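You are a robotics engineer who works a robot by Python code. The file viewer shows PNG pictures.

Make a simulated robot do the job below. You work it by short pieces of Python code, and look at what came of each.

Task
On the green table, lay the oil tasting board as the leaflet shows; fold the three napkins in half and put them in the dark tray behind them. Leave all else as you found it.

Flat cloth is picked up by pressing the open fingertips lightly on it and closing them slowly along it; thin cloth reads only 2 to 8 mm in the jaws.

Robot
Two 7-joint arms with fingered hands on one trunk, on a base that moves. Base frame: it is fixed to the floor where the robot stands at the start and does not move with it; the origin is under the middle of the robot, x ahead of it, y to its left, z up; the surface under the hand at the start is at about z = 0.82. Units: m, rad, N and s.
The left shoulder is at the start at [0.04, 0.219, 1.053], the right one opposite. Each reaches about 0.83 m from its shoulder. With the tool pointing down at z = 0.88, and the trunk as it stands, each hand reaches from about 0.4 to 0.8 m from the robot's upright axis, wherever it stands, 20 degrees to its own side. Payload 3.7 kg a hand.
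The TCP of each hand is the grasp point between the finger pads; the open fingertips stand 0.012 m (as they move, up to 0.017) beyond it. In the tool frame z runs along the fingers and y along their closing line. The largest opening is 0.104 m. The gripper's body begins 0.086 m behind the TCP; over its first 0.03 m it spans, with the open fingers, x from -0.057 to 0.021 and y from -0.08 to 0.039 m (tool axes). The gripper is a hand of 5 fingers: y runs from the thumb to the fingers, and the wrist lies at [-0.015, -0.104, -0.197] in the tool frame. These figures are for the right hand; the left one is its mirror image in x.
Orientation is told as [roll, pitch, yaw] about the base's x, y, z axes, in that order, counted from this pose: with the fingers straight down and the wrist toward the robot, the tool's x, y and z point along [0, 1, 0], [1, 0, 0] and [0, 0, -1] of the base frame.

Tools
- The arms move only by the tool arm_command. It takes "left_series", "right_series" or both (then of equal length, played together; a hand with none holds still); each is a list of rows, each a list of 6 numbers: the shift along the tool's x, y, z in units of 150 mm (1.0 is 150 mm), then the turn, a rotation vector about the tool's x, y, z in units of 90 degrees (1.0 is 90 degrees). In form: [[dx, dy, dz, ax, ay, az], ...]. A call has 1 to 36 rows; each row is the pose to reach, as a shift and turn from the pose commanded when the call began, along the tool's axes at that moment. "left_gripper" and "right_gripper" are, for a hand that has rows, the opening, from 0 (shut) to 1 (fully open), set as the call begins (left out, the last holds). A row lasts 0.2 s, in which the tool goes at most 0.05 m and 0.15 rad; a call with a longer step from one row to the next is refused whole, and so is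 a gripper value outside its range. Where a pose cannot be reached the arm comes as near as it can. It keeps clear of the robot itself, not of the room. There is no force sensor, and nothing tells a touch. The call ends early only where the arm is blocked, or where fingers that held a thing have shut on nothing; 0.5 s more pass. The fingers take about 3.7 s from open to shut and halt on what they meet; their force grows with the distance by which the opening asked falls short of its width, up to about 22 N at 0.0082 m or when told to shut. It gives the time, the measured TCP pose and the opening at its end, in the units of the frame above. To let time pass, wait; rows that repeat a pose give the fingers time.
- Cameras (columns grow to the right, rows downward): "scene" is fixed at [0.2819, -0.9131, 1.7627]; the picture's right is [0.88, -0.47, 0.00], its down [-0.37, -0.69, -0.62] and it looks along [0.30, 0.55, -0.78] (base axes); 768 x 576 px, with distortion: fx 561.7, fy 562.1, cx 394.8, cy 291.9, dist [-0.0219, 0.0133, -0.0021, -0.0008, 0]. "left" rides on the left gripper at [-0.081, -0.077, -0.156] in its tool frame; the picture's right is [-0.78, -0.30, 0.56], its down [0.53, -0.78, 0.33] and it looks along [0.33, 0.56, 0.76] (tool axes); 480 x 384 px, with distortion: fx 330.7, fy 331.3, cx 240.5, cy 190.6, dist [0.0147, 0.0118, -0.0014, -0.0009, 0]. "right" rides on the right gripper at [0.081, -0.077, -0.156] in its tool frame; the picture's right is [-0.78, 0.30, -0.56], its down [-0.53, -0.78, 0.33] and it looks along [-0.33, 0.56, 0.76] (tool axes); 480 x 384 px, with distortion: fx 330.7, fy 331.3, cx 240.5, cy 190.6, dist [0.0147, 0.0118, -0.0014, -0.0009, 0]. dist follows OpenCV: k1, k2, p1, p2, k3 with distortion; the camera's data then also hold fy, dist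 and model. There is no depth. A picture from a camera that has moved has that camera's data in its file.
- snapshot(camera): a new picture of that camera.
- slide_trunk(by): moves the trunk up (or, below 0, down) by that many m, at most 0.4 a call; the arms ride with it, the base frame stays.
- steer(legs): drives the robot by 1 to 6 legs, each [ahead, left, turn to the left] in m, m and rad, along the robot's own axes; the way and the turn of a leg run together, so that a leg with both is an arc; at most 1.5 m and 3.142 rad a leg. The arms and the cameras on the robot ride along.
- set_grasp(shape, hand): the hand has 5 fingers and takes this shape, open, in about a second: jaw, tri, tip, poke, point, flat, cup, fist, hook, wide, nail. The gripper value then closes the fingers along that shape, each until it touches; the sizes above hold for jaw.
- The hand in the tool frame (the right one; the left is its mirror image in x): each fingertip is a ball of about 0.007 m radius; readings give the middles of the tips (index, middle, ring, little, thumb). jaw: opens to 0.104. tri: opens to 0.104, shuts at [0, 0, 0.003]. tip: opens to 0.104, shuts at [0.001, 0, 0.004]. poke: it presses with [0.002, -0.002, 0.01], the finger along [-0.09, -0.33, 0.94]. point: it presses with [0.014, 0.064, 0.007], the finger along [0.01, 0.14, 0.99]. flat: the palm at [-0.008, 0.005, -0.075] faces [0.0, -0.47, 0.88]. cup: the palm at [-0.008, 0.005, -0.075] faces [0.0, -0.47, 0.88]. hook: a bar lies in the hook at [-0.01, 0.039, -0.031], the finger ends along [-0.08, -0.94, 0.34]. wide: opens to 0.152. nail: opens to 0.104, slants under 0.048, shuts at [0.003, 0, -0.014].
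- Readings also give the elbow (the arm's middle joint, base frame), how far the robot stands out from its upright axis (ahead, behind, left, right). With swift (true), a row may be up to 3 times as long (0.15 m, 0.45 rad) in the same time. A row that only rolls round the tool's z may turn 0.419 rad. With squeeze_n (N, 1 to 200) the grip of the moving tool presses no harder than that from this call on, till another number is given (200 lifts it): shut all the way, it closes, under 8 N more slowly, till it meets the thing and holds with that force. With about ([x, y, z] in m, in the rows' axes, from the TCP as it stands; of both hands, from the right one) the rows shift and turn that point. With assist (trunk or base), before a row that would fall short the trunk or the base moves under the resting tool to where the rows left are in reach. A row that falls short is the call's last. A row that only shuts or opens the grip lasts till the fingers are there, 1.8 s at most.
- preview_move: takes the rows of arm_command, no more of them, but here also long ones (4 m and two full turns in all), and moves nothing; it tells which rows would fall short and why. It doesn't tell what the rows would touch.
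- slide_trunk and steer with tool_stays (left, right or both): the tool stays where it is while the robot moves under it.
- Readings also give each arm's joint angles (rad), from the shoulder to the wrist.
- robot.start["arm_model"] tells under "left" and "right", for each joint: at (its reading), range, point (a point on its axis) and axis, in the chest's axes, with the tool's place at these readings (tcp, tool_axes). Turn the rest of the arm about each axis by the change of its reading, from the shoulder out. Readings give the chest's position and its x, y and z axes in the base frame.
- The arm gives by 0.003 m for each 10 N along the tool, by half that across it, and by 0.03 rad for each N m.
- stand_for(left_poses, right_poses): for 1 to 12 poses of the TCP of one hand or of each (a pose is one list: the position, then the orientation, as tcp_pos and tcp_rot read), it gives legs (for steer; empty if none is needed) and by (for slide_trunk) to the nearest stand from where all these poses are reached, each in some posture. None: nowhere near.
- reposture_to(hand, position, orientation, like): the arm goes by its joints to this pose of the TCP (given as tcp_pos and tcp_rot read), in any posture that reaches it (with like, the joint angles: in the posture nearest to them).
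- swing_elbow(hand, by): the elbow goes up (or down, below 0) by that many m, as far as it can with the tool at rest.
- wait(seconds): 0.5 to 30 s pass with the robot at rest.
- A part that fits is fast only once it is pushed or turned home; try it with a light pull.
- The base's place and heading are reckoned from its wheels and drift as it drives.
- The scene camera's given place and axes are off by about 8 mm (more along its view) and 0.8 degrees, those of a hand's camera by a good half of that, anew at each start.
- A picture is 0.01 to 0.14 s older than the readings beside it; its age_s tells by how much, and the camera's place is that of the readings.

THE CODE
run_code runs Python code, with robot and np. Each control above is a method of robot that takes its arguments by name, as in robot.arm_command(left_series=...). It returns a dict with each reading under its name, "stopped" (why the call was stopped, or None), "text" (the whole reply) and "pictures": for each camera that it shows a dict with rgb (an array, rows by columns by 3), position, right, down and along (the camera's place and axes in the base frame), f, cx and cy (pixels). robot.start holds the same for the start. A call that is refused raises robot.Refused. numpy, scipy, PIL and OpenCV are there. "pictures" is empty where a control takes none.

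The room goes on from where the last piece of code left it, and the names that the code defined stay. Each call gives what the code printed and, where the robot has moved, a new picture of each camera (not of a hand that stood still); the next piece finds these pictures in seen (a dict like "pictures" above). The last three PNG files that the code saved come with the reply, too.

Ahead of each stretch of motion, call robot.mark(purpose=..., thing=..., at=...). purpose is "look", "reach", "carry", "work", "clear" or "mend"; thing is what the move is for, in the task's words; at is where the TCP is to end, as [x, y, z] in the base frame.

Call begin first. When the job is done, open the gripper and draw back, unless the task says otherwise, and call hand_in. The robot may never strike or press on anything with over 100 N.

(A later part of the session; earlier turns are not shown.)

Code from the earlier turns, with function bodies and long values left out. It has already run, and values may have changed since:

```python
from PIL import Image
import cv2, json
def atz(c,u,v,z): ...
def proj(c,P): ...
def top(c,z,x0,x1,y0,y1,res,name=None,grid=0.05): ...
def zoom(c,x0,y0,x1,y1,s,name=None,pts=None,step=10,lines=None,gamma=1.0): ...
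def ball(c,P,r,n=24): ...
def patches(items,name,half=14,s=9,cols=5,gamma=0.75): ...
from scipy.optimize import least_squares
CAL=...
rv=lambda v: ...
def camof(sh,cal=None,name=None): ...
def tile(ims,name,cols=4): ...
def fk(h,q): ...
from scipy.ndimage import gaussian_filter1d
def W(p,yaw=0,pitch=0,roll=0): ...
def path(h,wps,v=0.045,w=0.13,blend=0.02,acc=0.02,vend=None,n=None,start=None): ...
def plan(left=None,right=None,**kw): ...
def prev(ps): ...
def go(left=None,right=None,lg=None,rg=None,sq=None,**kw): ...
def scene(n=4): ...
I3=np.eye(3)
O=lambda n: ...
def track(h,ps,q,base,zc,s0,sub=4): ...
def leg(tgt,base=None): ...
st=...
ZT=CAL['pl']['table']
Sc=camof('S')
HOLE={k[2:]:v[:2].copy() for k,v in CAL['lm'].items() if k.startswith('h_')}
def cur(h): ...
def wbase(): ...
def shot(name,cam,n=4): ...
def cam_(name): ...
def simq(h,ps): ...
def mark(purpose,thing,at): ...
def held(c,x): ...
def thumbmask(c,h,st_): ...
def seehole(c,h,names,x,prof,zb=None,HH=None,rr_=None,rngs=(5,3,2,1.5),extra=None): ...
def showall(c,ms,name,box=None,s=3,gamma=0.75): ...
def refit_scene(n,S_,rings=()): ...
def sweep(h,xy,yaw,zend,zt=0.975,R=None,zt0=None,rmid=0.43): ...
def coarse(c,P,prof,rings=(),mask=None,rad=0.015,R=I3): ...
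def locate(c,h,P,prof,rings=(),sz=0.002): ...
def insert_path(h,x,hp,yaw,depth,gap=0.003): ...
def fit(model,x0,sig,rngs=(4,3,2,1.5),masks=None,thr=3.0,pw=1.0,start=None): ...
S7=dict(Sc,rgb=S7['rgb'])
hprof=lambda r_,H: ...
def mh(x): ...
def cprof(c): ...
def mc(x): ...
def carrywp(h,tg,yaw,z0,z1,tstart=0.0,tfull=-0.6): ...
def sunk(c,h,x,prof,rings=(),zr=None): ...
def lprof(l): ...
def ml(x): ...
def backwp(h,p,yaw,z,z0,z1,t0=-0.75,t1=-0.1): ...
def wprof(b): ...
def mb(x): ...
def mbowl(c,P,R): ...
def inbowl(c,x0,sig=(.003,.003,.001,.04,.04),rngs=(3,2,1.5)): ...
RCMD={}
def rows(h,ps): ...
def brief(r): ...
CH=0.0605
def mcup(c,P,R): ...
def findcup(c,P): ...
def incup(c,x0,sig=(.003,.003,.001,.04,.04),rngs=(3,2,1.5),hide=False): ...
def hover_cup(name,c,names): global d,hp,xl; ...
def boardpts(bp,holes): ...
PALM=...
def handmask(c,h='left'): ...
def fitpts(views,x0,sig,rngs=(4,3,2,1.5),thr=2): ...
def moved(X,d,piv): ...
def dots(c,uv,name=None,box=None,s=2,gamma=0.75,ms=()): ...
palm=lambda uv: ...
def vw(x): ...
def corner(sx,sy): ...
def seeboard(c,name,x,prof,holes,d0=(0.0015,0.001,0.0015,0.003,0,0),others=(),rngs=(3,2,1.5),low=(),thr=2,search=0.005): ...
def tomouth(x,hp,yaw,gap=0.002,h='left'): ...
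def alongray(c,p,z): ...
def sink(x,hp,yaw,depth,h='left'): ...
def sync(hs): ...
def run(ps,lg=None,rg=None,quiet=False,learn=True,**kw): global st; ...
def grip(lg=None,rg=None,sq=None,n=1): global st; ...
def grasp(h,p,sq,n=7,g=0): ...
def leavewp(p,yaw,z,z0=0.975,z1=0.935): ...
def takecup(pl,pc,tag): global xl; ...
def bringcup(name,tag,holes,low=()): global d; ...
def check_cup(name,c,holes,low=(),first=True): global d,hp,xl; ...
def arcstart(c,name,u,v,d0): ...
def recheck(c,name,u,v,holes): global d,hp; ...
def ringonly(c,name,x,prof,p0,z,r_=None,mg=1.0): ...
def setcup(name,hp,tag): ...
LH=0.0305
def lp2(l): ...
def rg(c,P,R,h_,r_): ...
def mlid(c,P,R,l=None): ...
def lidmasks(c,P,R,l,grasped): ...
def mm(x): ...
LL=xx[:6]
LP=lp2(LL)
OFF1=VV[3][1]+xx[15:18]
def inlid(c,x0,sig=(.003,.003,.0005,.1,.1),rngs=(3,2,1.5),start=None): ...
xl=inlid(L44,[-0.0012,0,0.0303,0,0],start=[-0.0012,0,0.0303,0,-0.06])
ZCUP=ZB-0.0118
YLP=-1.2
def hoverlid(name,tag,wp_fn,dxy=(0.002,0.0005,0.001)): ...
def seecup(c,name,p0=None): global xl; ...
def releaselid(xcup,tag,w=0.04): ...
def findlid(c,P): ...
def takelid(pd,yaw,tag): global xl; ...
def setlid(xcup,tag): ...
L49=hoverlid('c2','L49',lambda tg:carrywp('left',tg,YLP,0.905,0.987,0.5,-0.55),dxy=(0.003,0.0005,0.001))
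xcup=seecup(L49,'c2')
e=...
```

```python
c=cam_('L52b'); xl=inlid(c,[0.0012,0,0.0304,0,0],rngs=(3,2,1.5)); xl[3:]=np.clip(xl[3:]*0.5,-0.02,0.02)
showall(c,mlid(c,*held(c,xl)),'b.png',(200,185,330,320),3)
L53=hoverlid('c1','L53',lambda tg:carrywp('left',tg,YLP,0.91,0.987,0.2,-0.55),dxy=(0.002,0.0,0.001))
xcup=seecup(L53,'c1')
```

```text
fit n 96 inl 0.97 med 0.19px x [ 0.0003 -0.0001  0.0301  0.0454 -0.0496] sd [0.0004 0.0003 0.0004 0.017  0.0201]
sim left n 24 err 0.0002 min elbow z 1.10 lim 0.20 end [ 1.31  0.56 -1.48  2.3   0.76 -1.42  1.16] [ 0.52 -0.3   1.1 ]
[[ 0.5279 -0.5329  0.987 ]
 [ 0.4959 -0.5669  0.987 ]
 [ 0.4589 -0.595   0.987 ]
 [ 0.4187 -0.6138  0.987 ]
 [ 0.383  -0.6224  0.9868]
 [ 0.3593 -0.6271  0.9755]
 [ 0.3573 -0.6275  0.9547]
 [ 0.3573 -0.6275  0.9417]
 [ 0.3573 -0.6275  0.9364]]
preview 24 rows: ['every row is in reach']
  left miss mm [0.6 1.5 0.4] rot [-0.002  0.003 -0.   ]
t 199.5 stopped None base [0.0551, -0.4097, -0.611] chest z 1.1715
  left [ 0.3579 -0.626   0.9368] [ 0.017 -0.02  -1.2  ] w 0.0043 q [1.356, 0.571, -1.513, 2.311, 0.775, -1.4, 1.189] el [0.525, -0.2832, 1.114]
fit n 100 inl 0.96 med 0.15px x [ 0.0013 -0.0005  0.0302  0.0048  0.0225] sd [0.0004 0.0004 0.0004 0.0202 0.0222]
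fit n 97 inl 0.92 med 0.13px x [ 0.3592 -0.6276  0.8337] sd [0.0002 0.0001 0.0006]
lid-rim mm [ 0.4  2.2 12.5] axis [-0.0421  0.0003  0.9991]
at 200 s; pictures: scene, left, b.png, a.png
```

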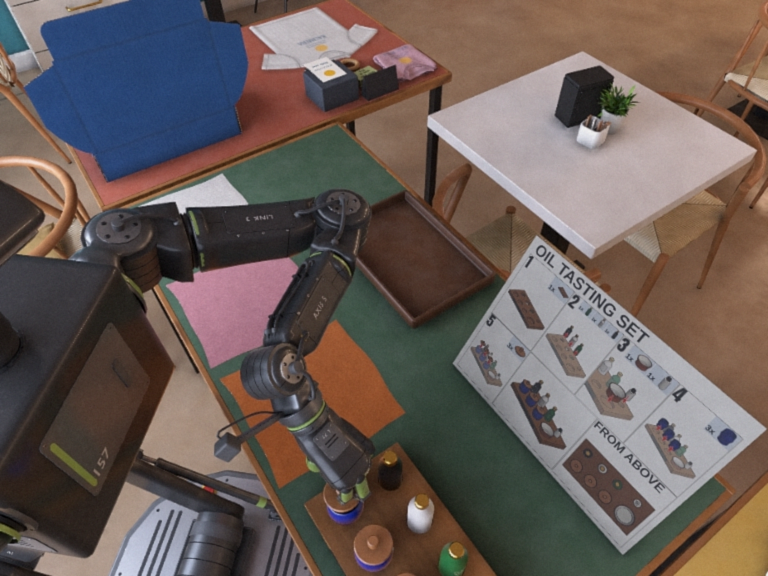

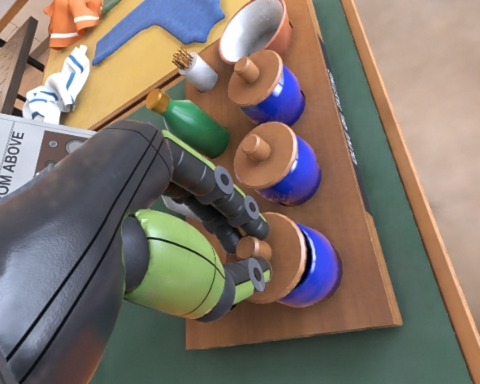

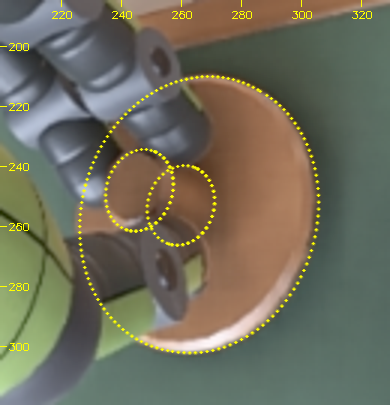

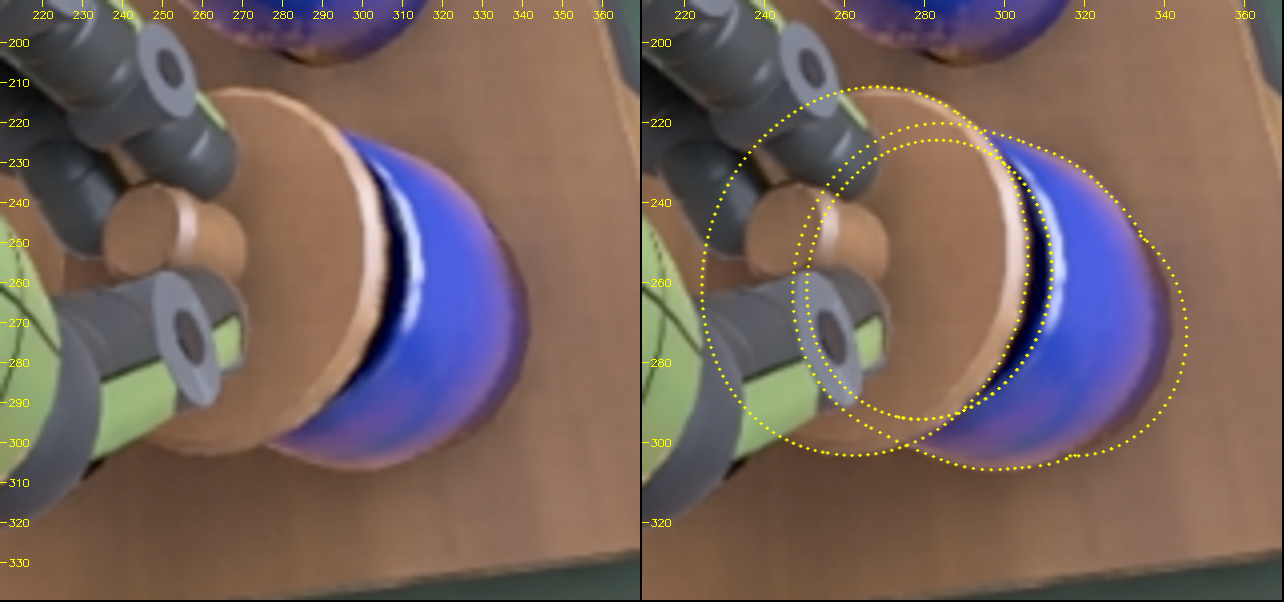

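```python
e=setlid(xcup,'L54')
if e[2]<-0.0035: print(releaselid(xcup,'L55'))
SN=dict(Sc,rgb=S7['rgb'])
```

```text
left miss mm [-0.1 -0.2  0.9] rot [-0.003  0.002  0.001]
t 201.2 stopped None base [0.0551, -0.4097, -0.611] chest z 1.1715
  left [ 0.3574 -0.6284  0.9184] [ 0.016 -0.022 -1.199] w 0.0043 q [1.314, 0.567, -1.543, 2.293, 0.712, -1.379, 1.192] el [0.5219, -0.2829, 1.102]
fit n 100 inl 0.96 med 0.14px x [ 0.0005  0.      0.0302 -0.004  -0.0262] sd [0.0004 0.0004 0.0007 0.0197 0.021 ]
lid-rim mm [-0.7 -1.1 -6. ] axis [0.0001 0.0281 0.9996] [[-0.0096, 0.007, 0.0053], [0.0088, 0.009, 0.0038], [0.025, -0.0039, -0.0648], [0.037, -0.0052, -0.0705], [0.001, -0.0134, 0.003]]
t 202.8 stopped None base [0.055, -0.4097, -0.611] chest z 1.1715
  left [ 0.3576 -0.6283  0.9169] [ 0.017 -0.02  -1.2  ] w 0.041 q [1.311, 0.565, -1.545, 2.29, 0.71, -1.377, 1.19] el [0.5222, -0.283, 1.1011]
left [[-0.0089, 0.0268, 0.0042], [0.0075, 0.0279, 0.0041], [0.0252, -0.0088, -0.0572], [0.0368, -0.0086, -0.0632], [0.0008, -0.0277, 0.0031]]
fit n 132 inl 0.92 med 0.12px x [ 0.3581 -0.6277  0.889  -0.0049 -0.0102] sd [0.0004 0.0003 0.0006 0.0098 0.0073]
lid-rim mm [-1.1 -0.1 -5.2] tilt [-0.0049 -0.0102]
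(array([-0.0011, -0.0001, -0.0052]), array([-0.0049, -0.0102]))
at 203 s; pictures: scene, left, a.png, b.png
```

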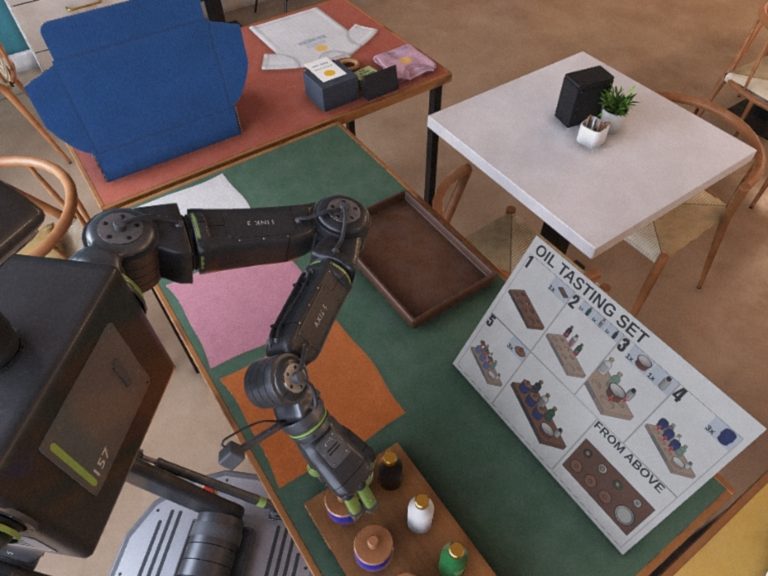

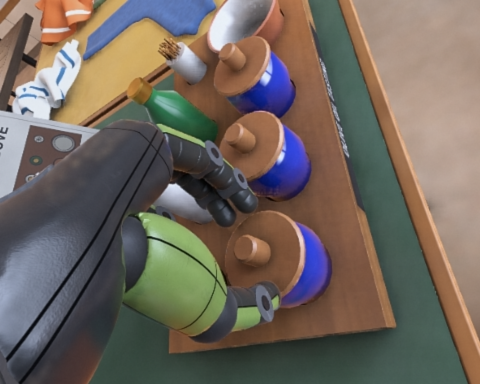

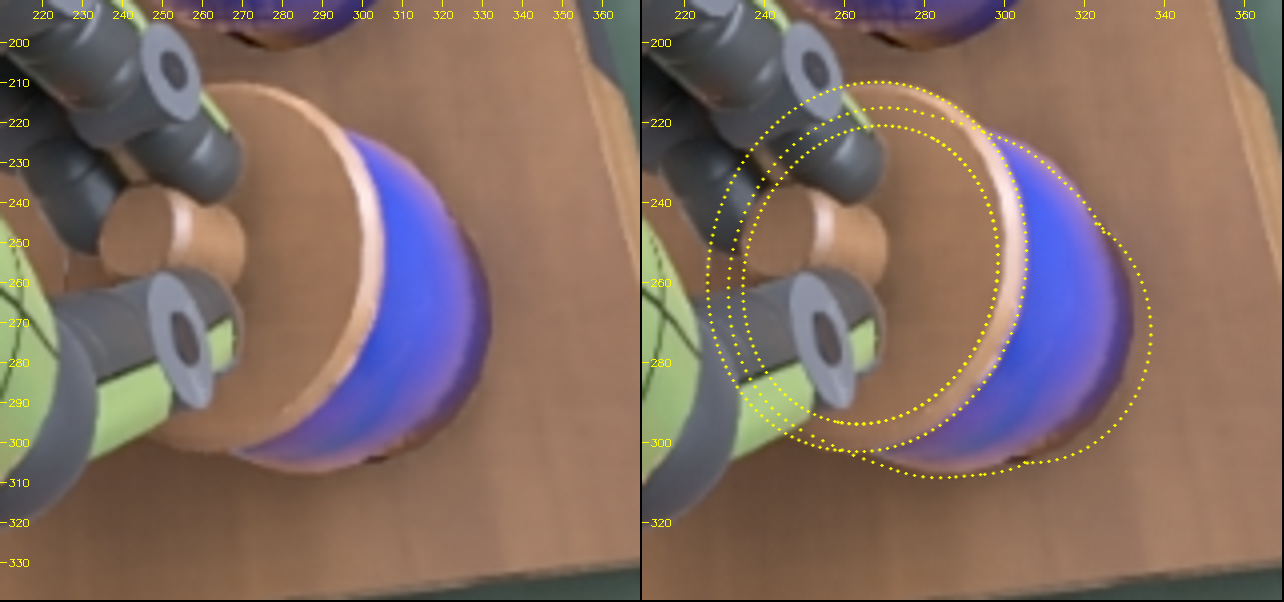

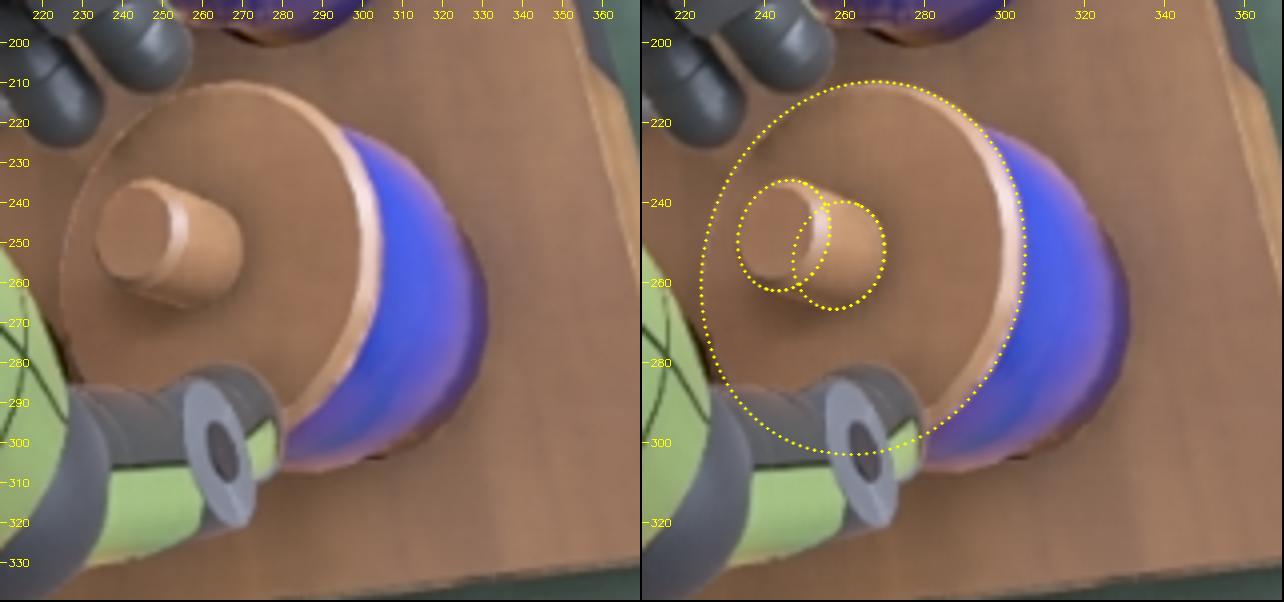

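```python
import os,glob
fs=sorted(glob.glob('*')); print(len(fs),fs[:40])
```

```text
6 ['a.png', 'b.png', 'c.png', 'now.json', 'pics', 'printed.txt']
at 203 s; pictures: none, as the robot has not moved
```

```python
fs=sorted(f for f in glob.glob('pics/*.png') if 'scene' in f); print(len(fs),fs[:3],fs[-3:])
A=np.array([np.array(Image.open(f).convert('RGB')) for f in fs[::max(1,len(fs)//60)]]).astype(np.float32); print(A.shape)
lum=A.sum(3); hi=np.percentile(lum,65,axis=0); med=np.median(A,0)
i=np.abs(lum-hi).argsort(0)[:8]; comp=np.take_along_axis(A,i[...,None],0).mean(0)
SN=dict(Sc,rgb=comp.round().astype(np.uint8))
top(SN,ZT+0.001,0.15,0.9,-0.62,0.36,0.00066,'a.png',0.05);
```

```text
92 ['pics/000_scene.png', 'pics/001_scene.png', 'pics/002_scene.png'] ['pics/529_scene.png', 'pics/538_scene.png', 'pics/553_scene.png']
(92, 576, 768, 3)
at 203 s; pictures: a.png
```

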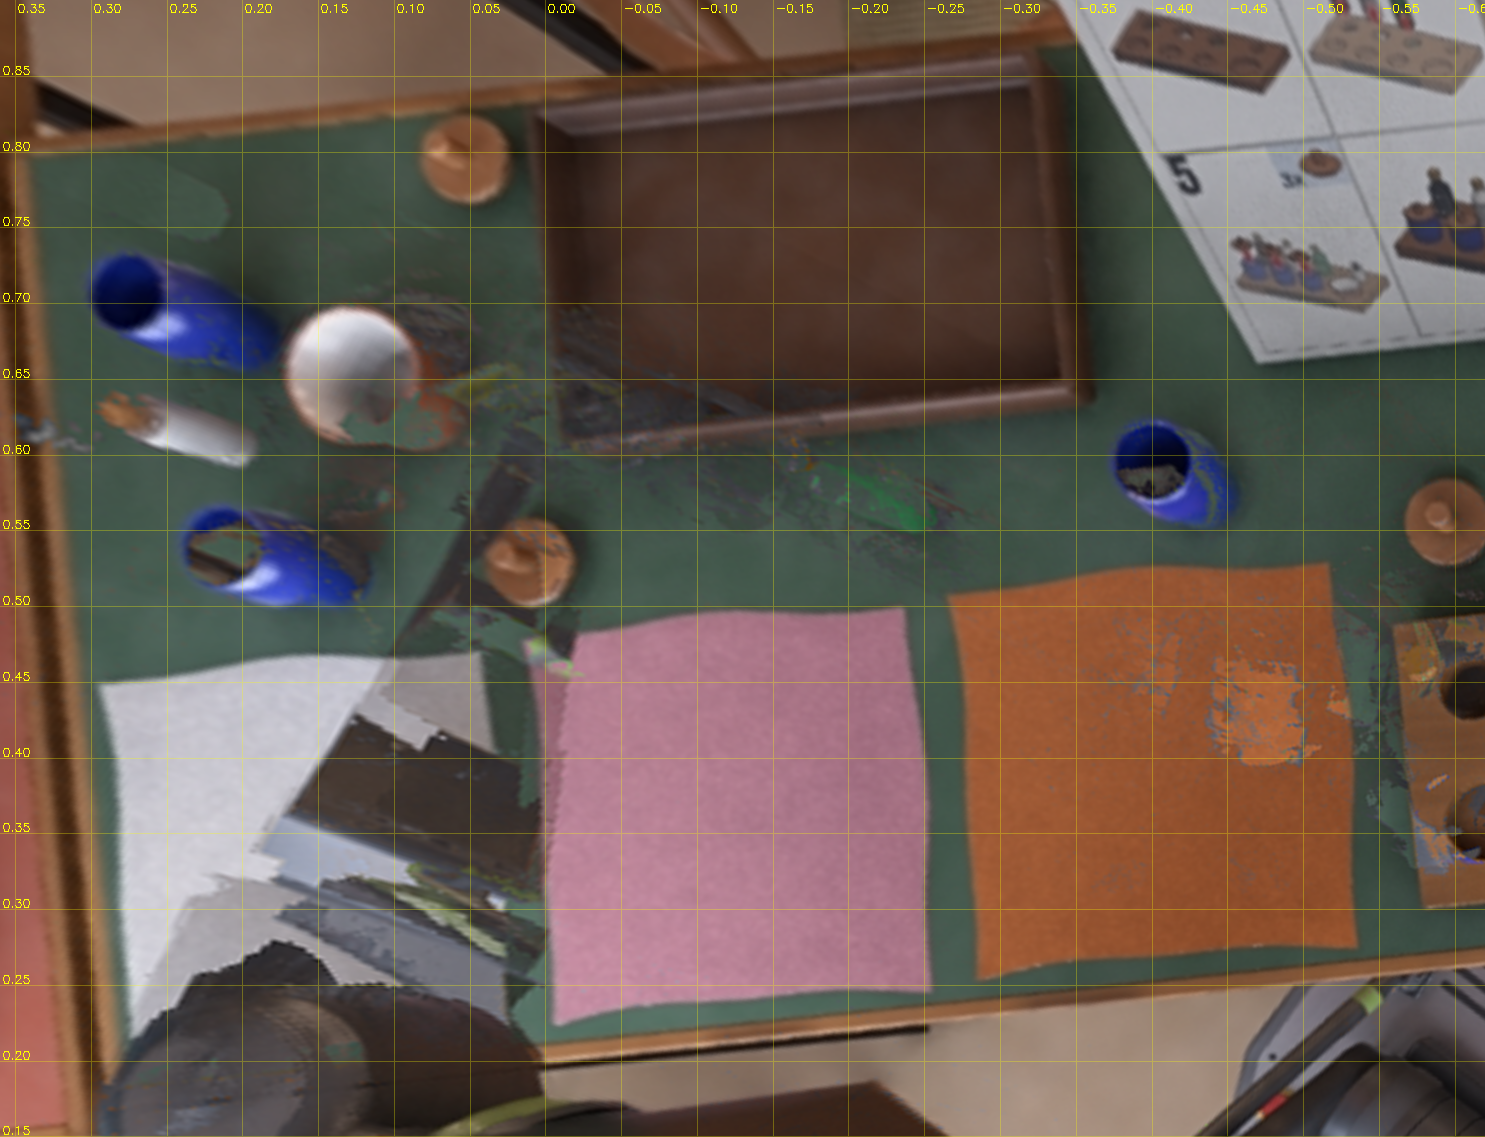

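```python
fl=[f for f in fs if int(f[5:8])<70]; print(fl)
NAP={'orange':np.array([[0.507,-0.265],[0.528,-0.516],[0.275,-0.535],[0.255,-0.285]]),'pink':np.array([[0.477,0.015],[0.499,-0.236],[0.246,-0.254],[0.224,-0.006]])}
R0c=cam_('R0');R4c=cam_('R4');R1c=cam_('R1')
a=top(R4c,ZT+0.029,0.57,0.88,-0.38,0.03,0.0006,None,0.05); b=top(SN,ZT+0.029,0.57,0.88,-0.38,0.03,0.0006,None,0.05)
c=top(R4c,ZT+0.005,0.57,0.88,-0.38,0.03,0.0006,None,0.05); e=top(SN,ZT+0.005,0.57,0.88,-0.38,0.03,0.0006,None,0.05)
tile([(255*(i/255.)**0.7).astype(np.uint8) for i in(a,b,c,e)],'a.png',2)
for f in fl[-6:-5]:
    Sw=dict(Sc,rgb=np.array(Image.open(f).convert('RGB'))); top(Sw,ZT+0.001,0.15,0.52,-0.05,0.36,0.0005,'b.png',0.05)
```

```text
['pics/000_scene.png', 'pics/001_scene.png', 'pics/002_scene.png', 'pics/003_scene.png', 'pics/004_scene.png', 'pics/005_scene.png', 'pics/006_scene.png', 'pics/007_scene.png', 'pics/008_scene.png', 'pics/009_scene.png', 'pics/024_scene.png', 'pics/027_scene.png', 'pics/032_scene.png', 'pics/034_scene.png', 'pics/035_scene.png', 'pics/036_scene.png', 'pics/037_scene.png', 'pics/038_scene.png', 'pics/050_scene.png']
at 203 s; pictures: a.png, b.png
```

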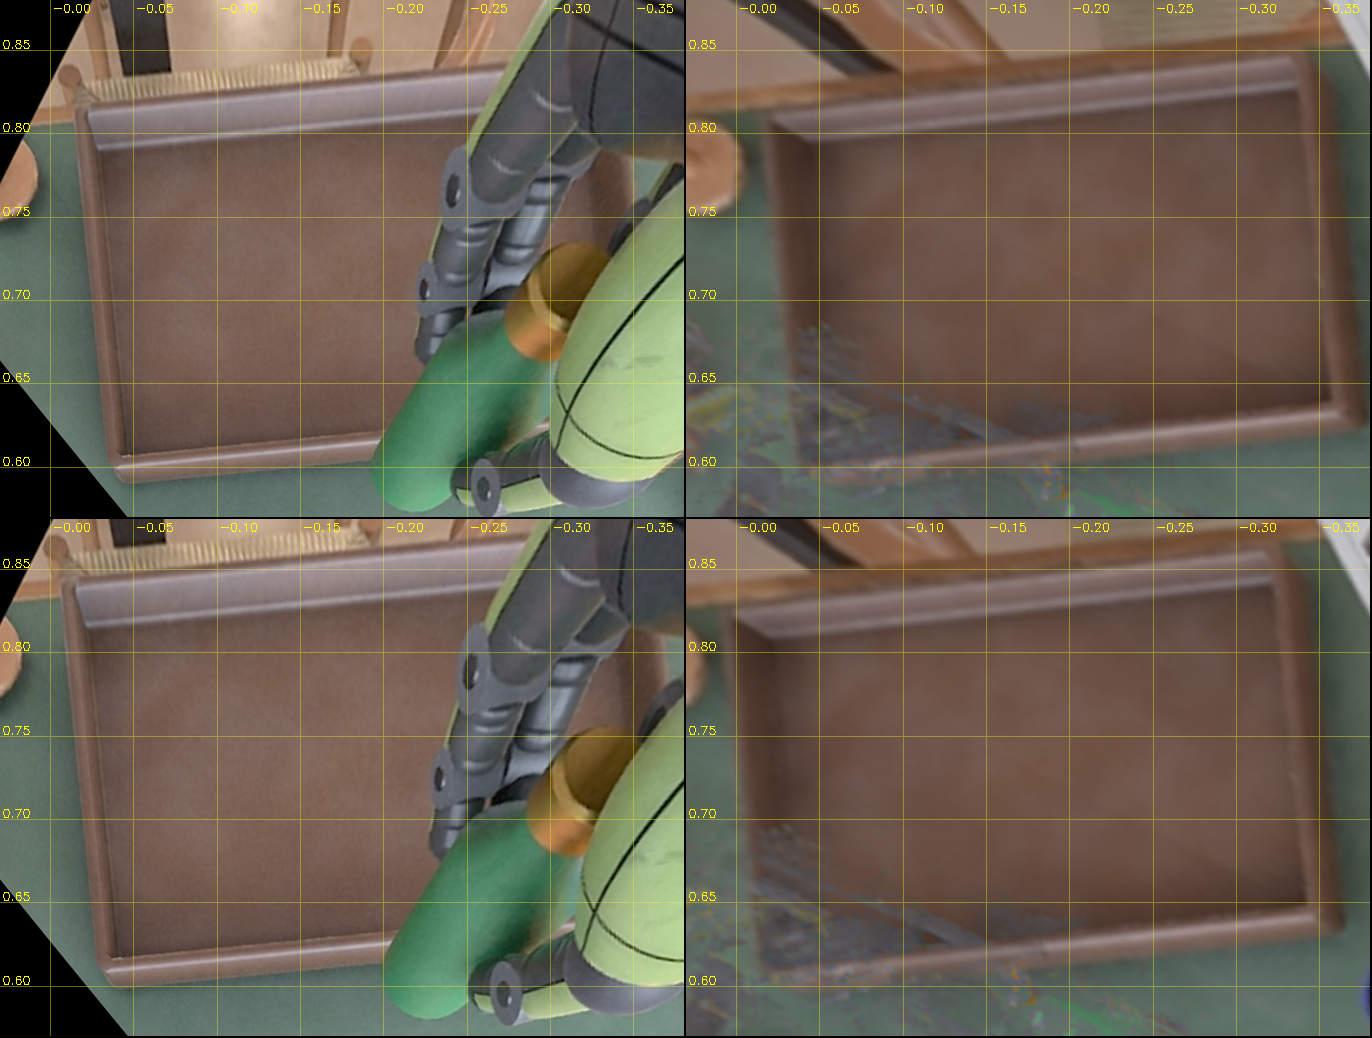

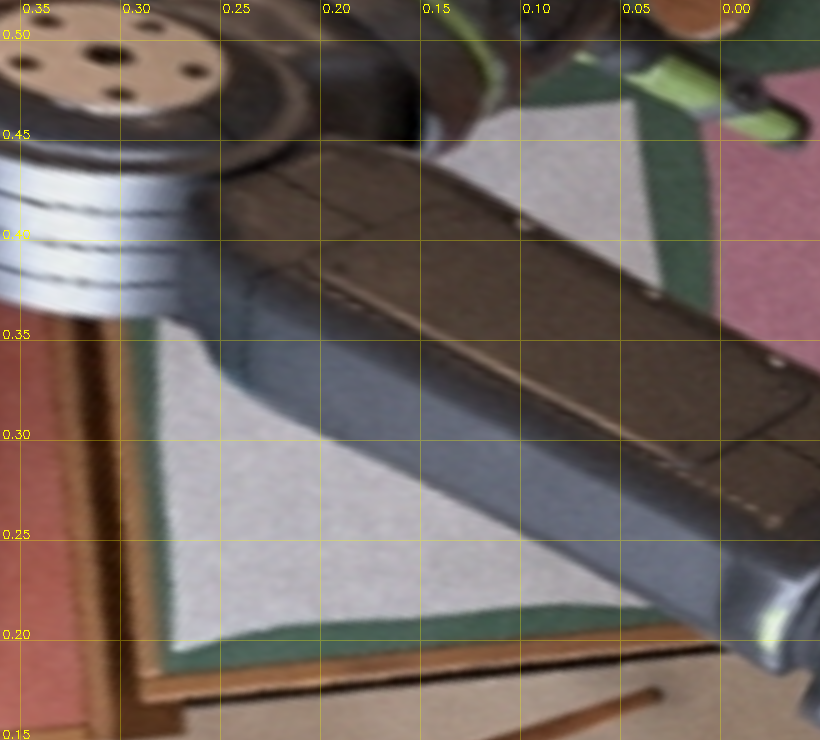

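```python
NAP['white']=np.array([[0.448,0.295],[0.469,0.043],[0.218,0.025],[0.196,0.274]])
TRC=np.array([0.726,-0.188]);TRA=0.107;ZF=0.826;ZR=0.848
PIN={'orange':(np.array([0.387,-0.305]),np.array([0.401,-0.504]))}
ACT=['left','right']
BO=(-0.045,-0.435,0.08); TOE=0.26
for h,p,yw in(('left',PIN['orange'][0],0.075-TOE),('right',PIN['orange'][1],0.075+TOE)):
    q=np.array(st[h+'_joint angles']); pp,RR,_,_=fk(h,q); Rz=rv([0,0,BO[2]]); s0=(Rz@(pp+[0.003,-0.001,1.172])+[BO[0],BO[1],0],Rz@RR)
    ps=path(h,[W([*p,0.97],yw),W([*p,0.83],yw)],start=s0); T=track(h,ps,q,BO,1.172,s0); print(h,s0[0],max(t[1] for t in T),T[-1][0].round(2),T[-1][2].round(2))
p0,R0_=cur('left')
mark('clear','lid',p0+[0,0,0.055])
go(left=[(p0+[0,0,0.055],RCMD['left'])],v=0.035)
mark('reach','orange napkin',[0.387,-0.305,0.83])
lg_=leg((BO[0]+0.006,BO[1]+0.007,BO[2]+0.022+0.02)); print(lg_)
st=robot.steer(legs=[lg_]); STAND=3; CAL['stand'][3]=CAL['stand'][2]*[1,1,0.3]; RCMD.clear(); sync(ACT); brief(st)
```

```text
left [ 0.3265 -0.3934  0.9192] 0.00016905781447179157 [ 1.14  0.74 -1.59  2.07  0.53 -1.2   1.25] [0.18 0.   1.07]
right [ 0.3962 -0.7722  1.0043] 0.0001747265404482126 [ 1.13  0.76 -1.58  2.09 -2.62  1.2  -1.89] [ 0.25 -0.84  1.07]
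preview 4 rows: ['every row is in reach']
  left miss mm [-0.6  0.4  0.1] rot [-0.     0.002  0.   ]
t 204.1 stopped None base [0.0551, -0.4097, -0.611] chest z 1.1721
  left [ 0.3571 -0.6279  0.972 ] [ 0.017 -0.02  -1.2  ] w 0.041 q [1.435, 0.559, -1.454, 2.316, 0.894, -1.44, 1.185] el [0.527, -0.289, 1.1368]
  right [ 0.1601 -0.9604  1.0009] [-0.001  0.002 -0.751] w 0.063 q [1.421, 1.56, -1.318, 2.215, -1.977, 1.201, -2.299] el [-0.2018, -0.8839, 1.174]
[-0.08884712820323856, -0.04145650788797576, 0.733]
t 206.6 stopped None base [-0.0367, -0.4258, 0.114] chest z 1.172
  left [ 0.3292 -0.3838  0.9715] [ 0.018 -0.018 -0.459] w 0.041 q [1.435, 0.559, -1.454, 2.314, 0.894, -1.438, 1.183] el [0.238, -0.0238, 1.137]
  right [ 0.4087 -0.7617  1.0007] [-0.     0.002 -0.011] w 0.063 q [1.421, 1.559, -1.318, 2.213, -1.977, 1.201, -2.299] el [0.0868, -0.954, 1.1742]
at 207 s; pictures: scene, right, left
```

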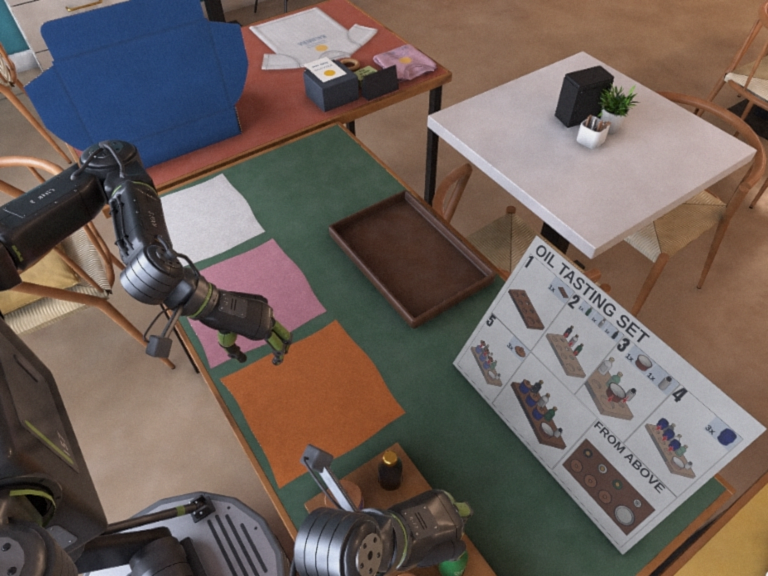

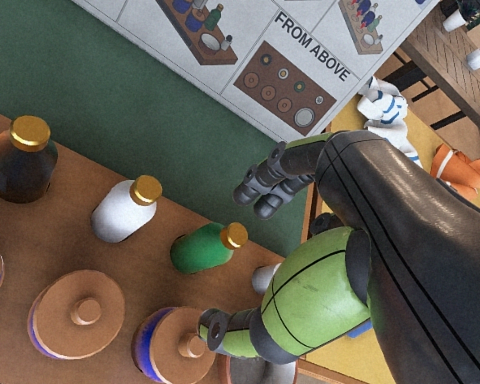

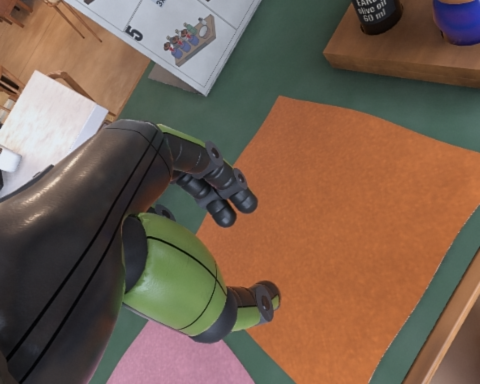

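```python
LM={k:v.copy() for k,v in CAL['lm'].items()}
LM['orFR']=atz(Sc,404.8,412.3,ZT+0.001); LM['orNR']=atz(Sc,279.3,488.3,ZT+0.001); LM['boardFL']=corner(1,1)
for n in('black','white','green'): LM['cap_'+n]=np.r_[HOLE[n],ZCUP+0.1046]
def regstand(obs,show=None):
    """obs: (shot, landmark, u, v, sigma)"""
    ns=sorted({o[0] for o in obs}); b0=CAL['stand'][STAND].copy()
    def setc(x):
        CAL['stand'][STAND]=x[:3]
        for i,n in enumerate(ns): CAL['arm'][n]=x[3+6*i:9+6*i]
    def res(x):
        setc(x); cs={n:camof(n) for n in ns}
        return np.concatenate([(proj(cs[o[0]],LM[o[1]])[0]-o[2:4])/o[4] for o in obs]+[(x[:3]-b0)/0.03]+[x[3+6*i:9+6*i]/[.0015,.0015,.0015,.003,.003,.003] for i in range(len(ns))])
    s=least_squares(res,np.r_[b0,np.zeros(6*len(ns))],x_scale=0.01,loss='soft_l1',f_scale=2); r=res(s.x)
    print('stand',s.x[:3],'base',wbase(),[(n,CAL['arm'][n][:3].round(4)) for n in ns]); print([(o[1],(r[2*i:2*i+2]*o[4]).round(1)) for i,o in enumerate(obs)])
L60=shot('L60','left');R60=shot('R60','right')
ob60=[('L60','orFR',279,96,1),('L60','lfBL',206,95.5,1),('L60','boardFL',323,52,1.5),('R60','lfBR',305,136.5,1),('R60','cap_white',147.5,187,2),('R60','cap_green',236,234.5,2),('R60','cap_black',30,129,2.5)]
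patches([(o[1],cam_(o[0]),o[2],o[3]) for o in ob60]+[('orFR',SN,404.8,412.3),('orNR',SN,279.3,488.3)],'a.png',cols=5,s=8)
regstand(ob60)
```

```text
stand [-0.0039  0.0018 -0.0066] base [-0.0406 -0.424   0.1074] [('L60', array([-0.0003, -0.0001, -0.    ])), ('R60', array([ 0.0003,  0.0001, -0.0009]))]
[('orFR', array([ 1. , -1.5])), ('lfBL', array([-1.,  1.])), ('boardFL', array([-0.1,  1. ])), ('lfBR', array([-6.3, 15.3])), ('cap_white', array([ 1.6, -0.4])), ('cap_green', array([ 3.4, -3.7])), ('cap_black', array([-1.2, -1.1]))]
at 207 s; pictures: a.png
```

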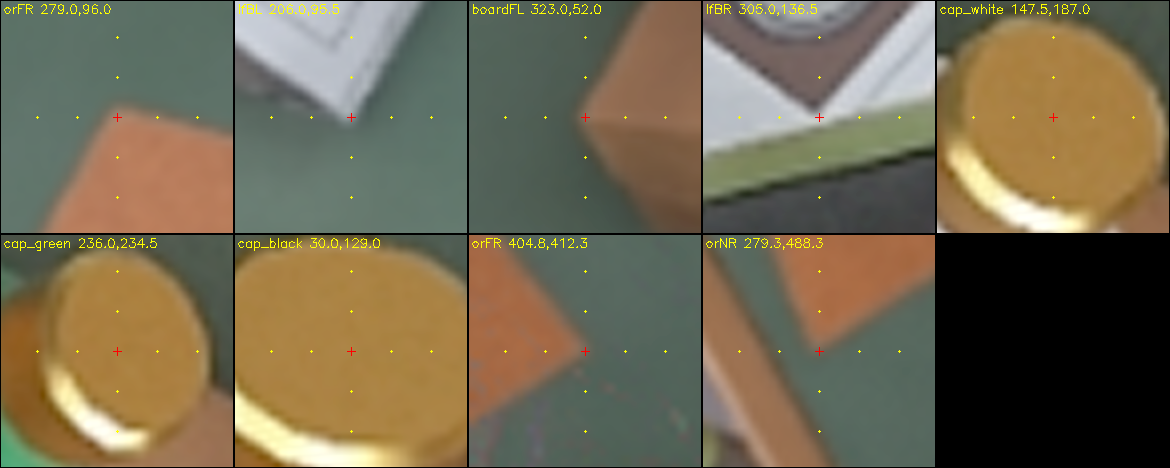

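```python
ob60=[('L60','orFR',278.7,94.6,0.7),('L60','lfBL',206,96.5,0.7),('L60','boardFL',322.2,52.3,1),('R60','cap_white',148.5,186.5,2),('R60','cap_green',237.5,233.5,2),('R60','cap_black',30,129,2.5)]
regstand(ob60)
mark('reach','orange napkin',[0.387,-0.305,0.83])
st=robot.set_grasp(shape='jaw',hand='left'); st=robot.set_grasp(shape='jaw',hand='right'); sync(ACT)
GW=lambda w:w/0.104
PL,PR=PIN['orange']; AN=0.072; YLn,YRn=AN-TOE,AN+TOE
ps=plan(left=[W([*PL,0.90],YLn),W([*PL,ZT+0.03],YLn)],right=[W([*PR+[0,-0.01],0.99],YRn),W([*PR,0.93],YRn),W([*PR,ZT+0.03],YRn)],v=0.04,vend=0.01,blend=0.014)
simq('left',ps['left']);simq('right',ps['right'])
if prev(ps):
    run(ps,lg=GW(0.055),rg=GW(0.055)); print(st['left_fingertips'],st['right_fingertips'])
    L61=shot('L61','left');R61=shot('R61','right');S61=scene()
```

```text
stand [-0.0057 -0.001  -0.0007] base [-0.0424 -0.4268  0.1133] [('L60', array([-0.0003, -0.0003,  0.0002])), ('R60', array([0.0003, 0.0003, 0.0004]))]
[('orFR', array([ 0.8, -0.2])), ('lfBL', array([-1. , -0.4])), ('boardFL', array([0. , 0.9])), ('cap_white', array([0.1, 1. ])), ('cap_green', array([ 0.7, -1.4])), ('cap_black', array([-0.7, -0.6]))]
sim left n 13 err 0.0001 min elbow z 1.08 lim 0.22 end [ 1.19  0.68 -1.59  2.08  0.58 -1.24  1.24] [0.19 0.01 1.08]
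sim right n 13 err 0.0002 min elbow z 1.08 lim 0.20 end [ 1.15  0.84 -1.56  2.16 -2.58  1.23 -1.89] [ 0.25 -0.84  1.08]
preview 13 rows: ['every row is in reach']
  left miss mm [-0.4  0.1 -0.3] rot [-0.003 -0.004 -0.   ]
  right miss mm [ 0. -0.  0.] rot [ 0.001 -0.004  0.002]
t 212.1 stopped None base [-0.0367, -0.4258, 0.114] chest z 1.1711
  left [ 0.3866 -0.3049  0.8481] [-0.002 -0.004 -0.188] w 0.0547 q [1.189, 0.695, -1.585, 2.094, 0.571, -1.239, 1.25] el [0.1951, 0.0069, 1.076]
  right [ 0.401  -0.504   0.8484] [-0.001 -0.004  0.334] w 0.0547 q [1.147, 0.834, -1.552, 2.168, -2.59, 1.241, -1.887] el [0.2589, -0.838, 1.0782]
[[-0.0064, 0.0346, 0.0045], [0.0113, 0.0352, 0.0041], [0.0268, 0.0349, 0.0], [0.0425, 0.0367, -0.0116], [0.0003, -0.0347, 0.0024]] [[0.0062, 0.035, 0.0041], [-0.0108, 0.0347, 0.0038], [-0.0265, 0.0359, -0.0002], [-0.0431, 0.0373, -0.0116], [0.0001, -0.0347, 0.0029]]
at 212 s; pictures: scene, right, left
```

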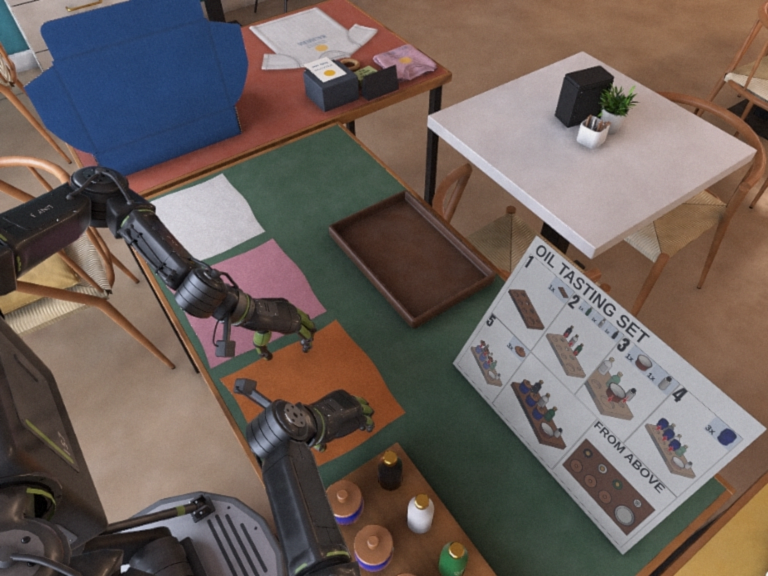

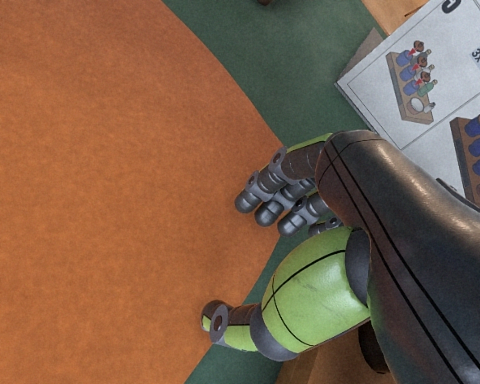

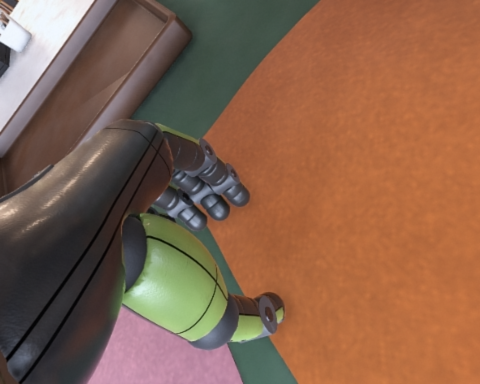

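```python
def colmask(im,name):
    f=cv2.GaussianBlur(im,(0,0),1.5).astype(float); r_,g_,b_=f[...,0],f[...,1],f[...,2]
    return {'orange':(r_-g_>28)&(g_-b_>10)&(r_>110),'pink':(r_-g_>20)&(b_-g_>-2)&(r_>100),'white':(np.minimum(np.minimum(r_,g_),b_)>125)&(abs(r_-g_)<22)}[name].astype(np.uint8)
def outline_of(c,name,ctr,z=None,half=0.17,res=0.001):
    z=ZT+0.001 if z is None else z; x1,y1=ctr[0]+half,ctr[1]+half
    im=top(c,z,ctr[0]-half,x1,ctr[1]-half,y1,res,None,0); m=cv2.morphologyEx(colmask(im,name),cv2.MORPH_CLOSE,np.ones((5,5),np.uint8))
    cs=cv2.findContours(m,cv2.RETR_EXTERNAL,cv2.CHAIN_APPROX_NONE)[0]; cs=[k for k in cs if cv2.pointPolygonTest(k,(half/res,half/res),False)>=0] or cs; k=max(cs,key=cv2.contourArea)[:,0].astype(float)
    k=gaussian_filter1d(k,2,axis=0,mode='wrap'); return np.stack([x1-k[:,1]*res,y1-k[:,0]*res,np.full(len(k),z)],1)
OUT={'orange':outline_of(SN,'orange',NAP['orange'].mean(0)),'pink':outline_of(SN,'pink',NAP['pink'].mean(0))}
def regedge(c,h,X,rngs=(8,5,3,2),sig=(.004,.004,.002,.004)):
    X=X[::4]; T=np.roll(X,-1,0)-np.roll(X,1,0); T/=np.linalg.norm(T,axis=1)[:,None]+1e-9; piv=c['tcp']
    pg=PALM['left'] if h=='left' else PALM['left']*[-1,1]+[482,8]
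    big=np.float32([[0,200],[115,112],[165,114],[220,140],[262,200],[235,240],[240,285],[292,285],[292,340],[225,358],[122,312],[86,384],[0,384]]); big=big if h=='left' else (big*[-1,1]+[482,8]).astype(np.float32)
    mk=lambda uv:np.array([cv2.pointPolygonTest(big,(float(a),float(b)),True)<-2 for a,b in uv])
    d=fitpts(lambda d:[(c,moved(X,d,piv),T,mk)],[0,0,0,0],sig,rngs,thr=6); return d,fitpts.uv[0]
dl,ul=regedge(L61,'left',OUT['orange']); dr,ur=regedge(R61,'right',OUT['orange'])
tile([dots(L61,ul,s=1.5),dots(R61,ur,s=1.5)],'a.png',2)
zoom(S61,230,310,400,460,6,'b.png',lines=[ball(S61,cur(h)[0]+cur(h)[1]@t,0.007) for h in ACT for t in np.array(st[h+'_fingertips'])]);
```

```text
fit n 38 inl 1.00 med 0.13px x [0.0003 0.0012 0.0015 0.001 ] sd [0.0017 0.0009 0.0015 0.0037]
fit n 38 inl 1.00 med 0.12px x [ 0.0032 -0.0035  0.0007 -0.0003] sd [0.0018 0.0007 0.0014 0.0036]
at 212 s; pictures: a.png, b.png
```

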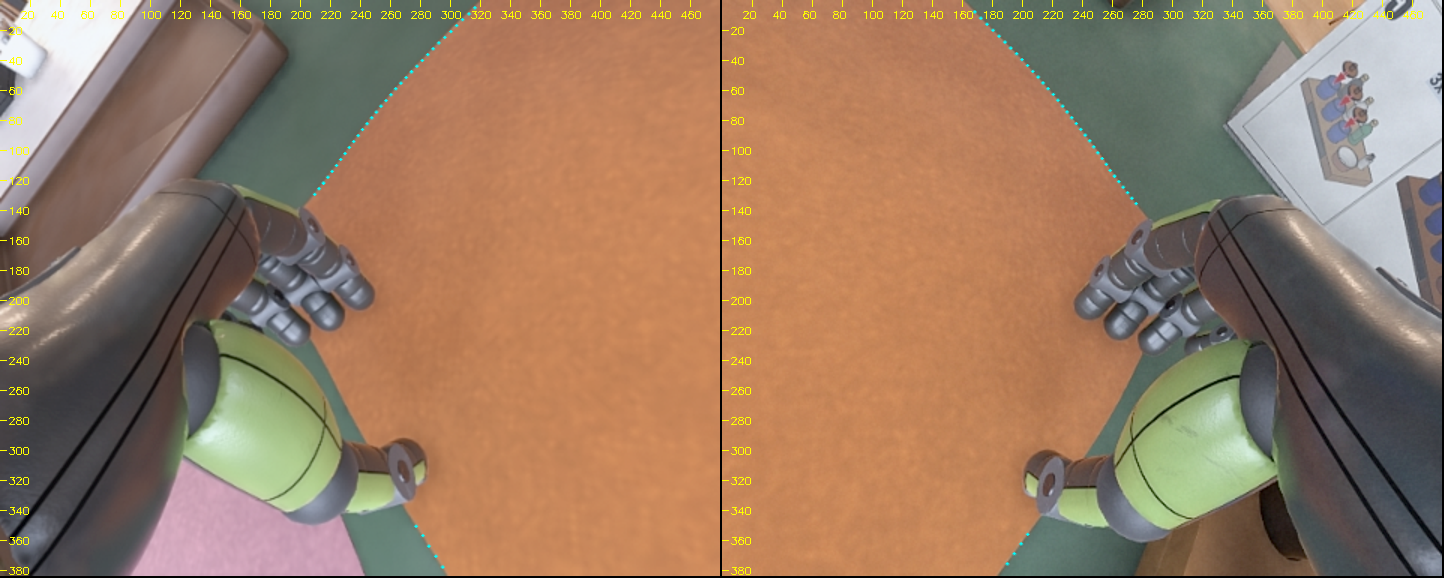

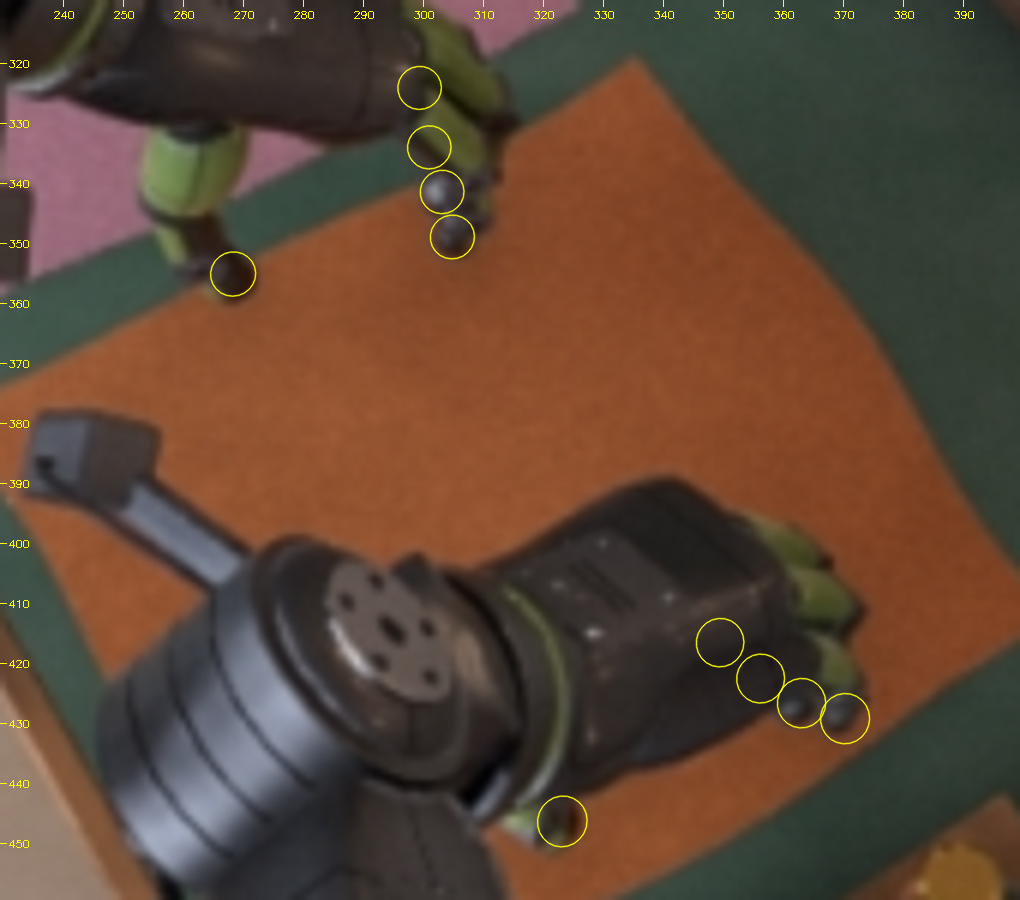

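```python
def both(pl_,pr_,**kw):
    return run({'left':[(np.array(p,float),RCMD['left']) for p in pl_],'right':[(np.array(p,float),RCMD['right']) for p in pr_]},learn=False,**kw)
def shift2(dl,dr=None,prof=(0.25,0.6,0.87,1),**kw):
    dr=dl if dr is None else dr; a,b=cur('left')[0],cur('right')[0]
    return both([a+np.array(dl)*s for s in prof],[b+np.array(dr)*s for s in prof],**kw)
def tipz(): 
    for h in ACT: print(h,np.array(st[h+'_fingertips'])[[0,1,2,4]].round(4).tolist())
tl=np.r_[PL+[0,0.001],0.8195+0.0125]; tr=np.r_[PR+[0.002,-0.002],0.819+0.0125]
mark('reach','orange napkin',tl)
shift2(tl-cur('left')[0],tr-cur('right')[0],prof=(0.3,0.62,0.84,0.95,1)); tipz()
```

```text
left miss mm [ 0.  -0.3  1.6] rot [-0.003 -0.004 -0.   ]
  right miss mm [0.2 0.3 1.5] rot [ 0.001 -0.003  0.001]
t 213.5 stopped None base [-0.0367, -0.4258, 0.114] chest z 1.1711
  left [ 0.387  -0.3043  0.8336] [-0.003 -0.006 -0.188] w 0.0547 q [1.155, 0.691, -1.595, 2.07, 0.532, -1.213, 1.251] el [0.192, 0.0059, 1.068]
  right [ 0.4032 -0.5057  0.833 ] [-0.    -0.004  0.334] w 0.0547 q [1.117, 0.833, -1.564, 2.136, -2.627, 1.204, -1.885] el [0.257, -0.8383, 1.0721]
left [[-0.0064, 0.0346, 0.0045], [0.0113, 0.0352, 0.0041], [0.0268, 0.0349, 0.0], [0.0003, -0.0347, 0.0024]]
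right [[0.0062, 0.035, 0.0041], [-0.0108, 0.0347, 0.0038], [-0.0265, 0.0359, -0.0002], [0.0001, -0.0347, 0.0029]]
at 213 s; pictures: scene, right, left
```

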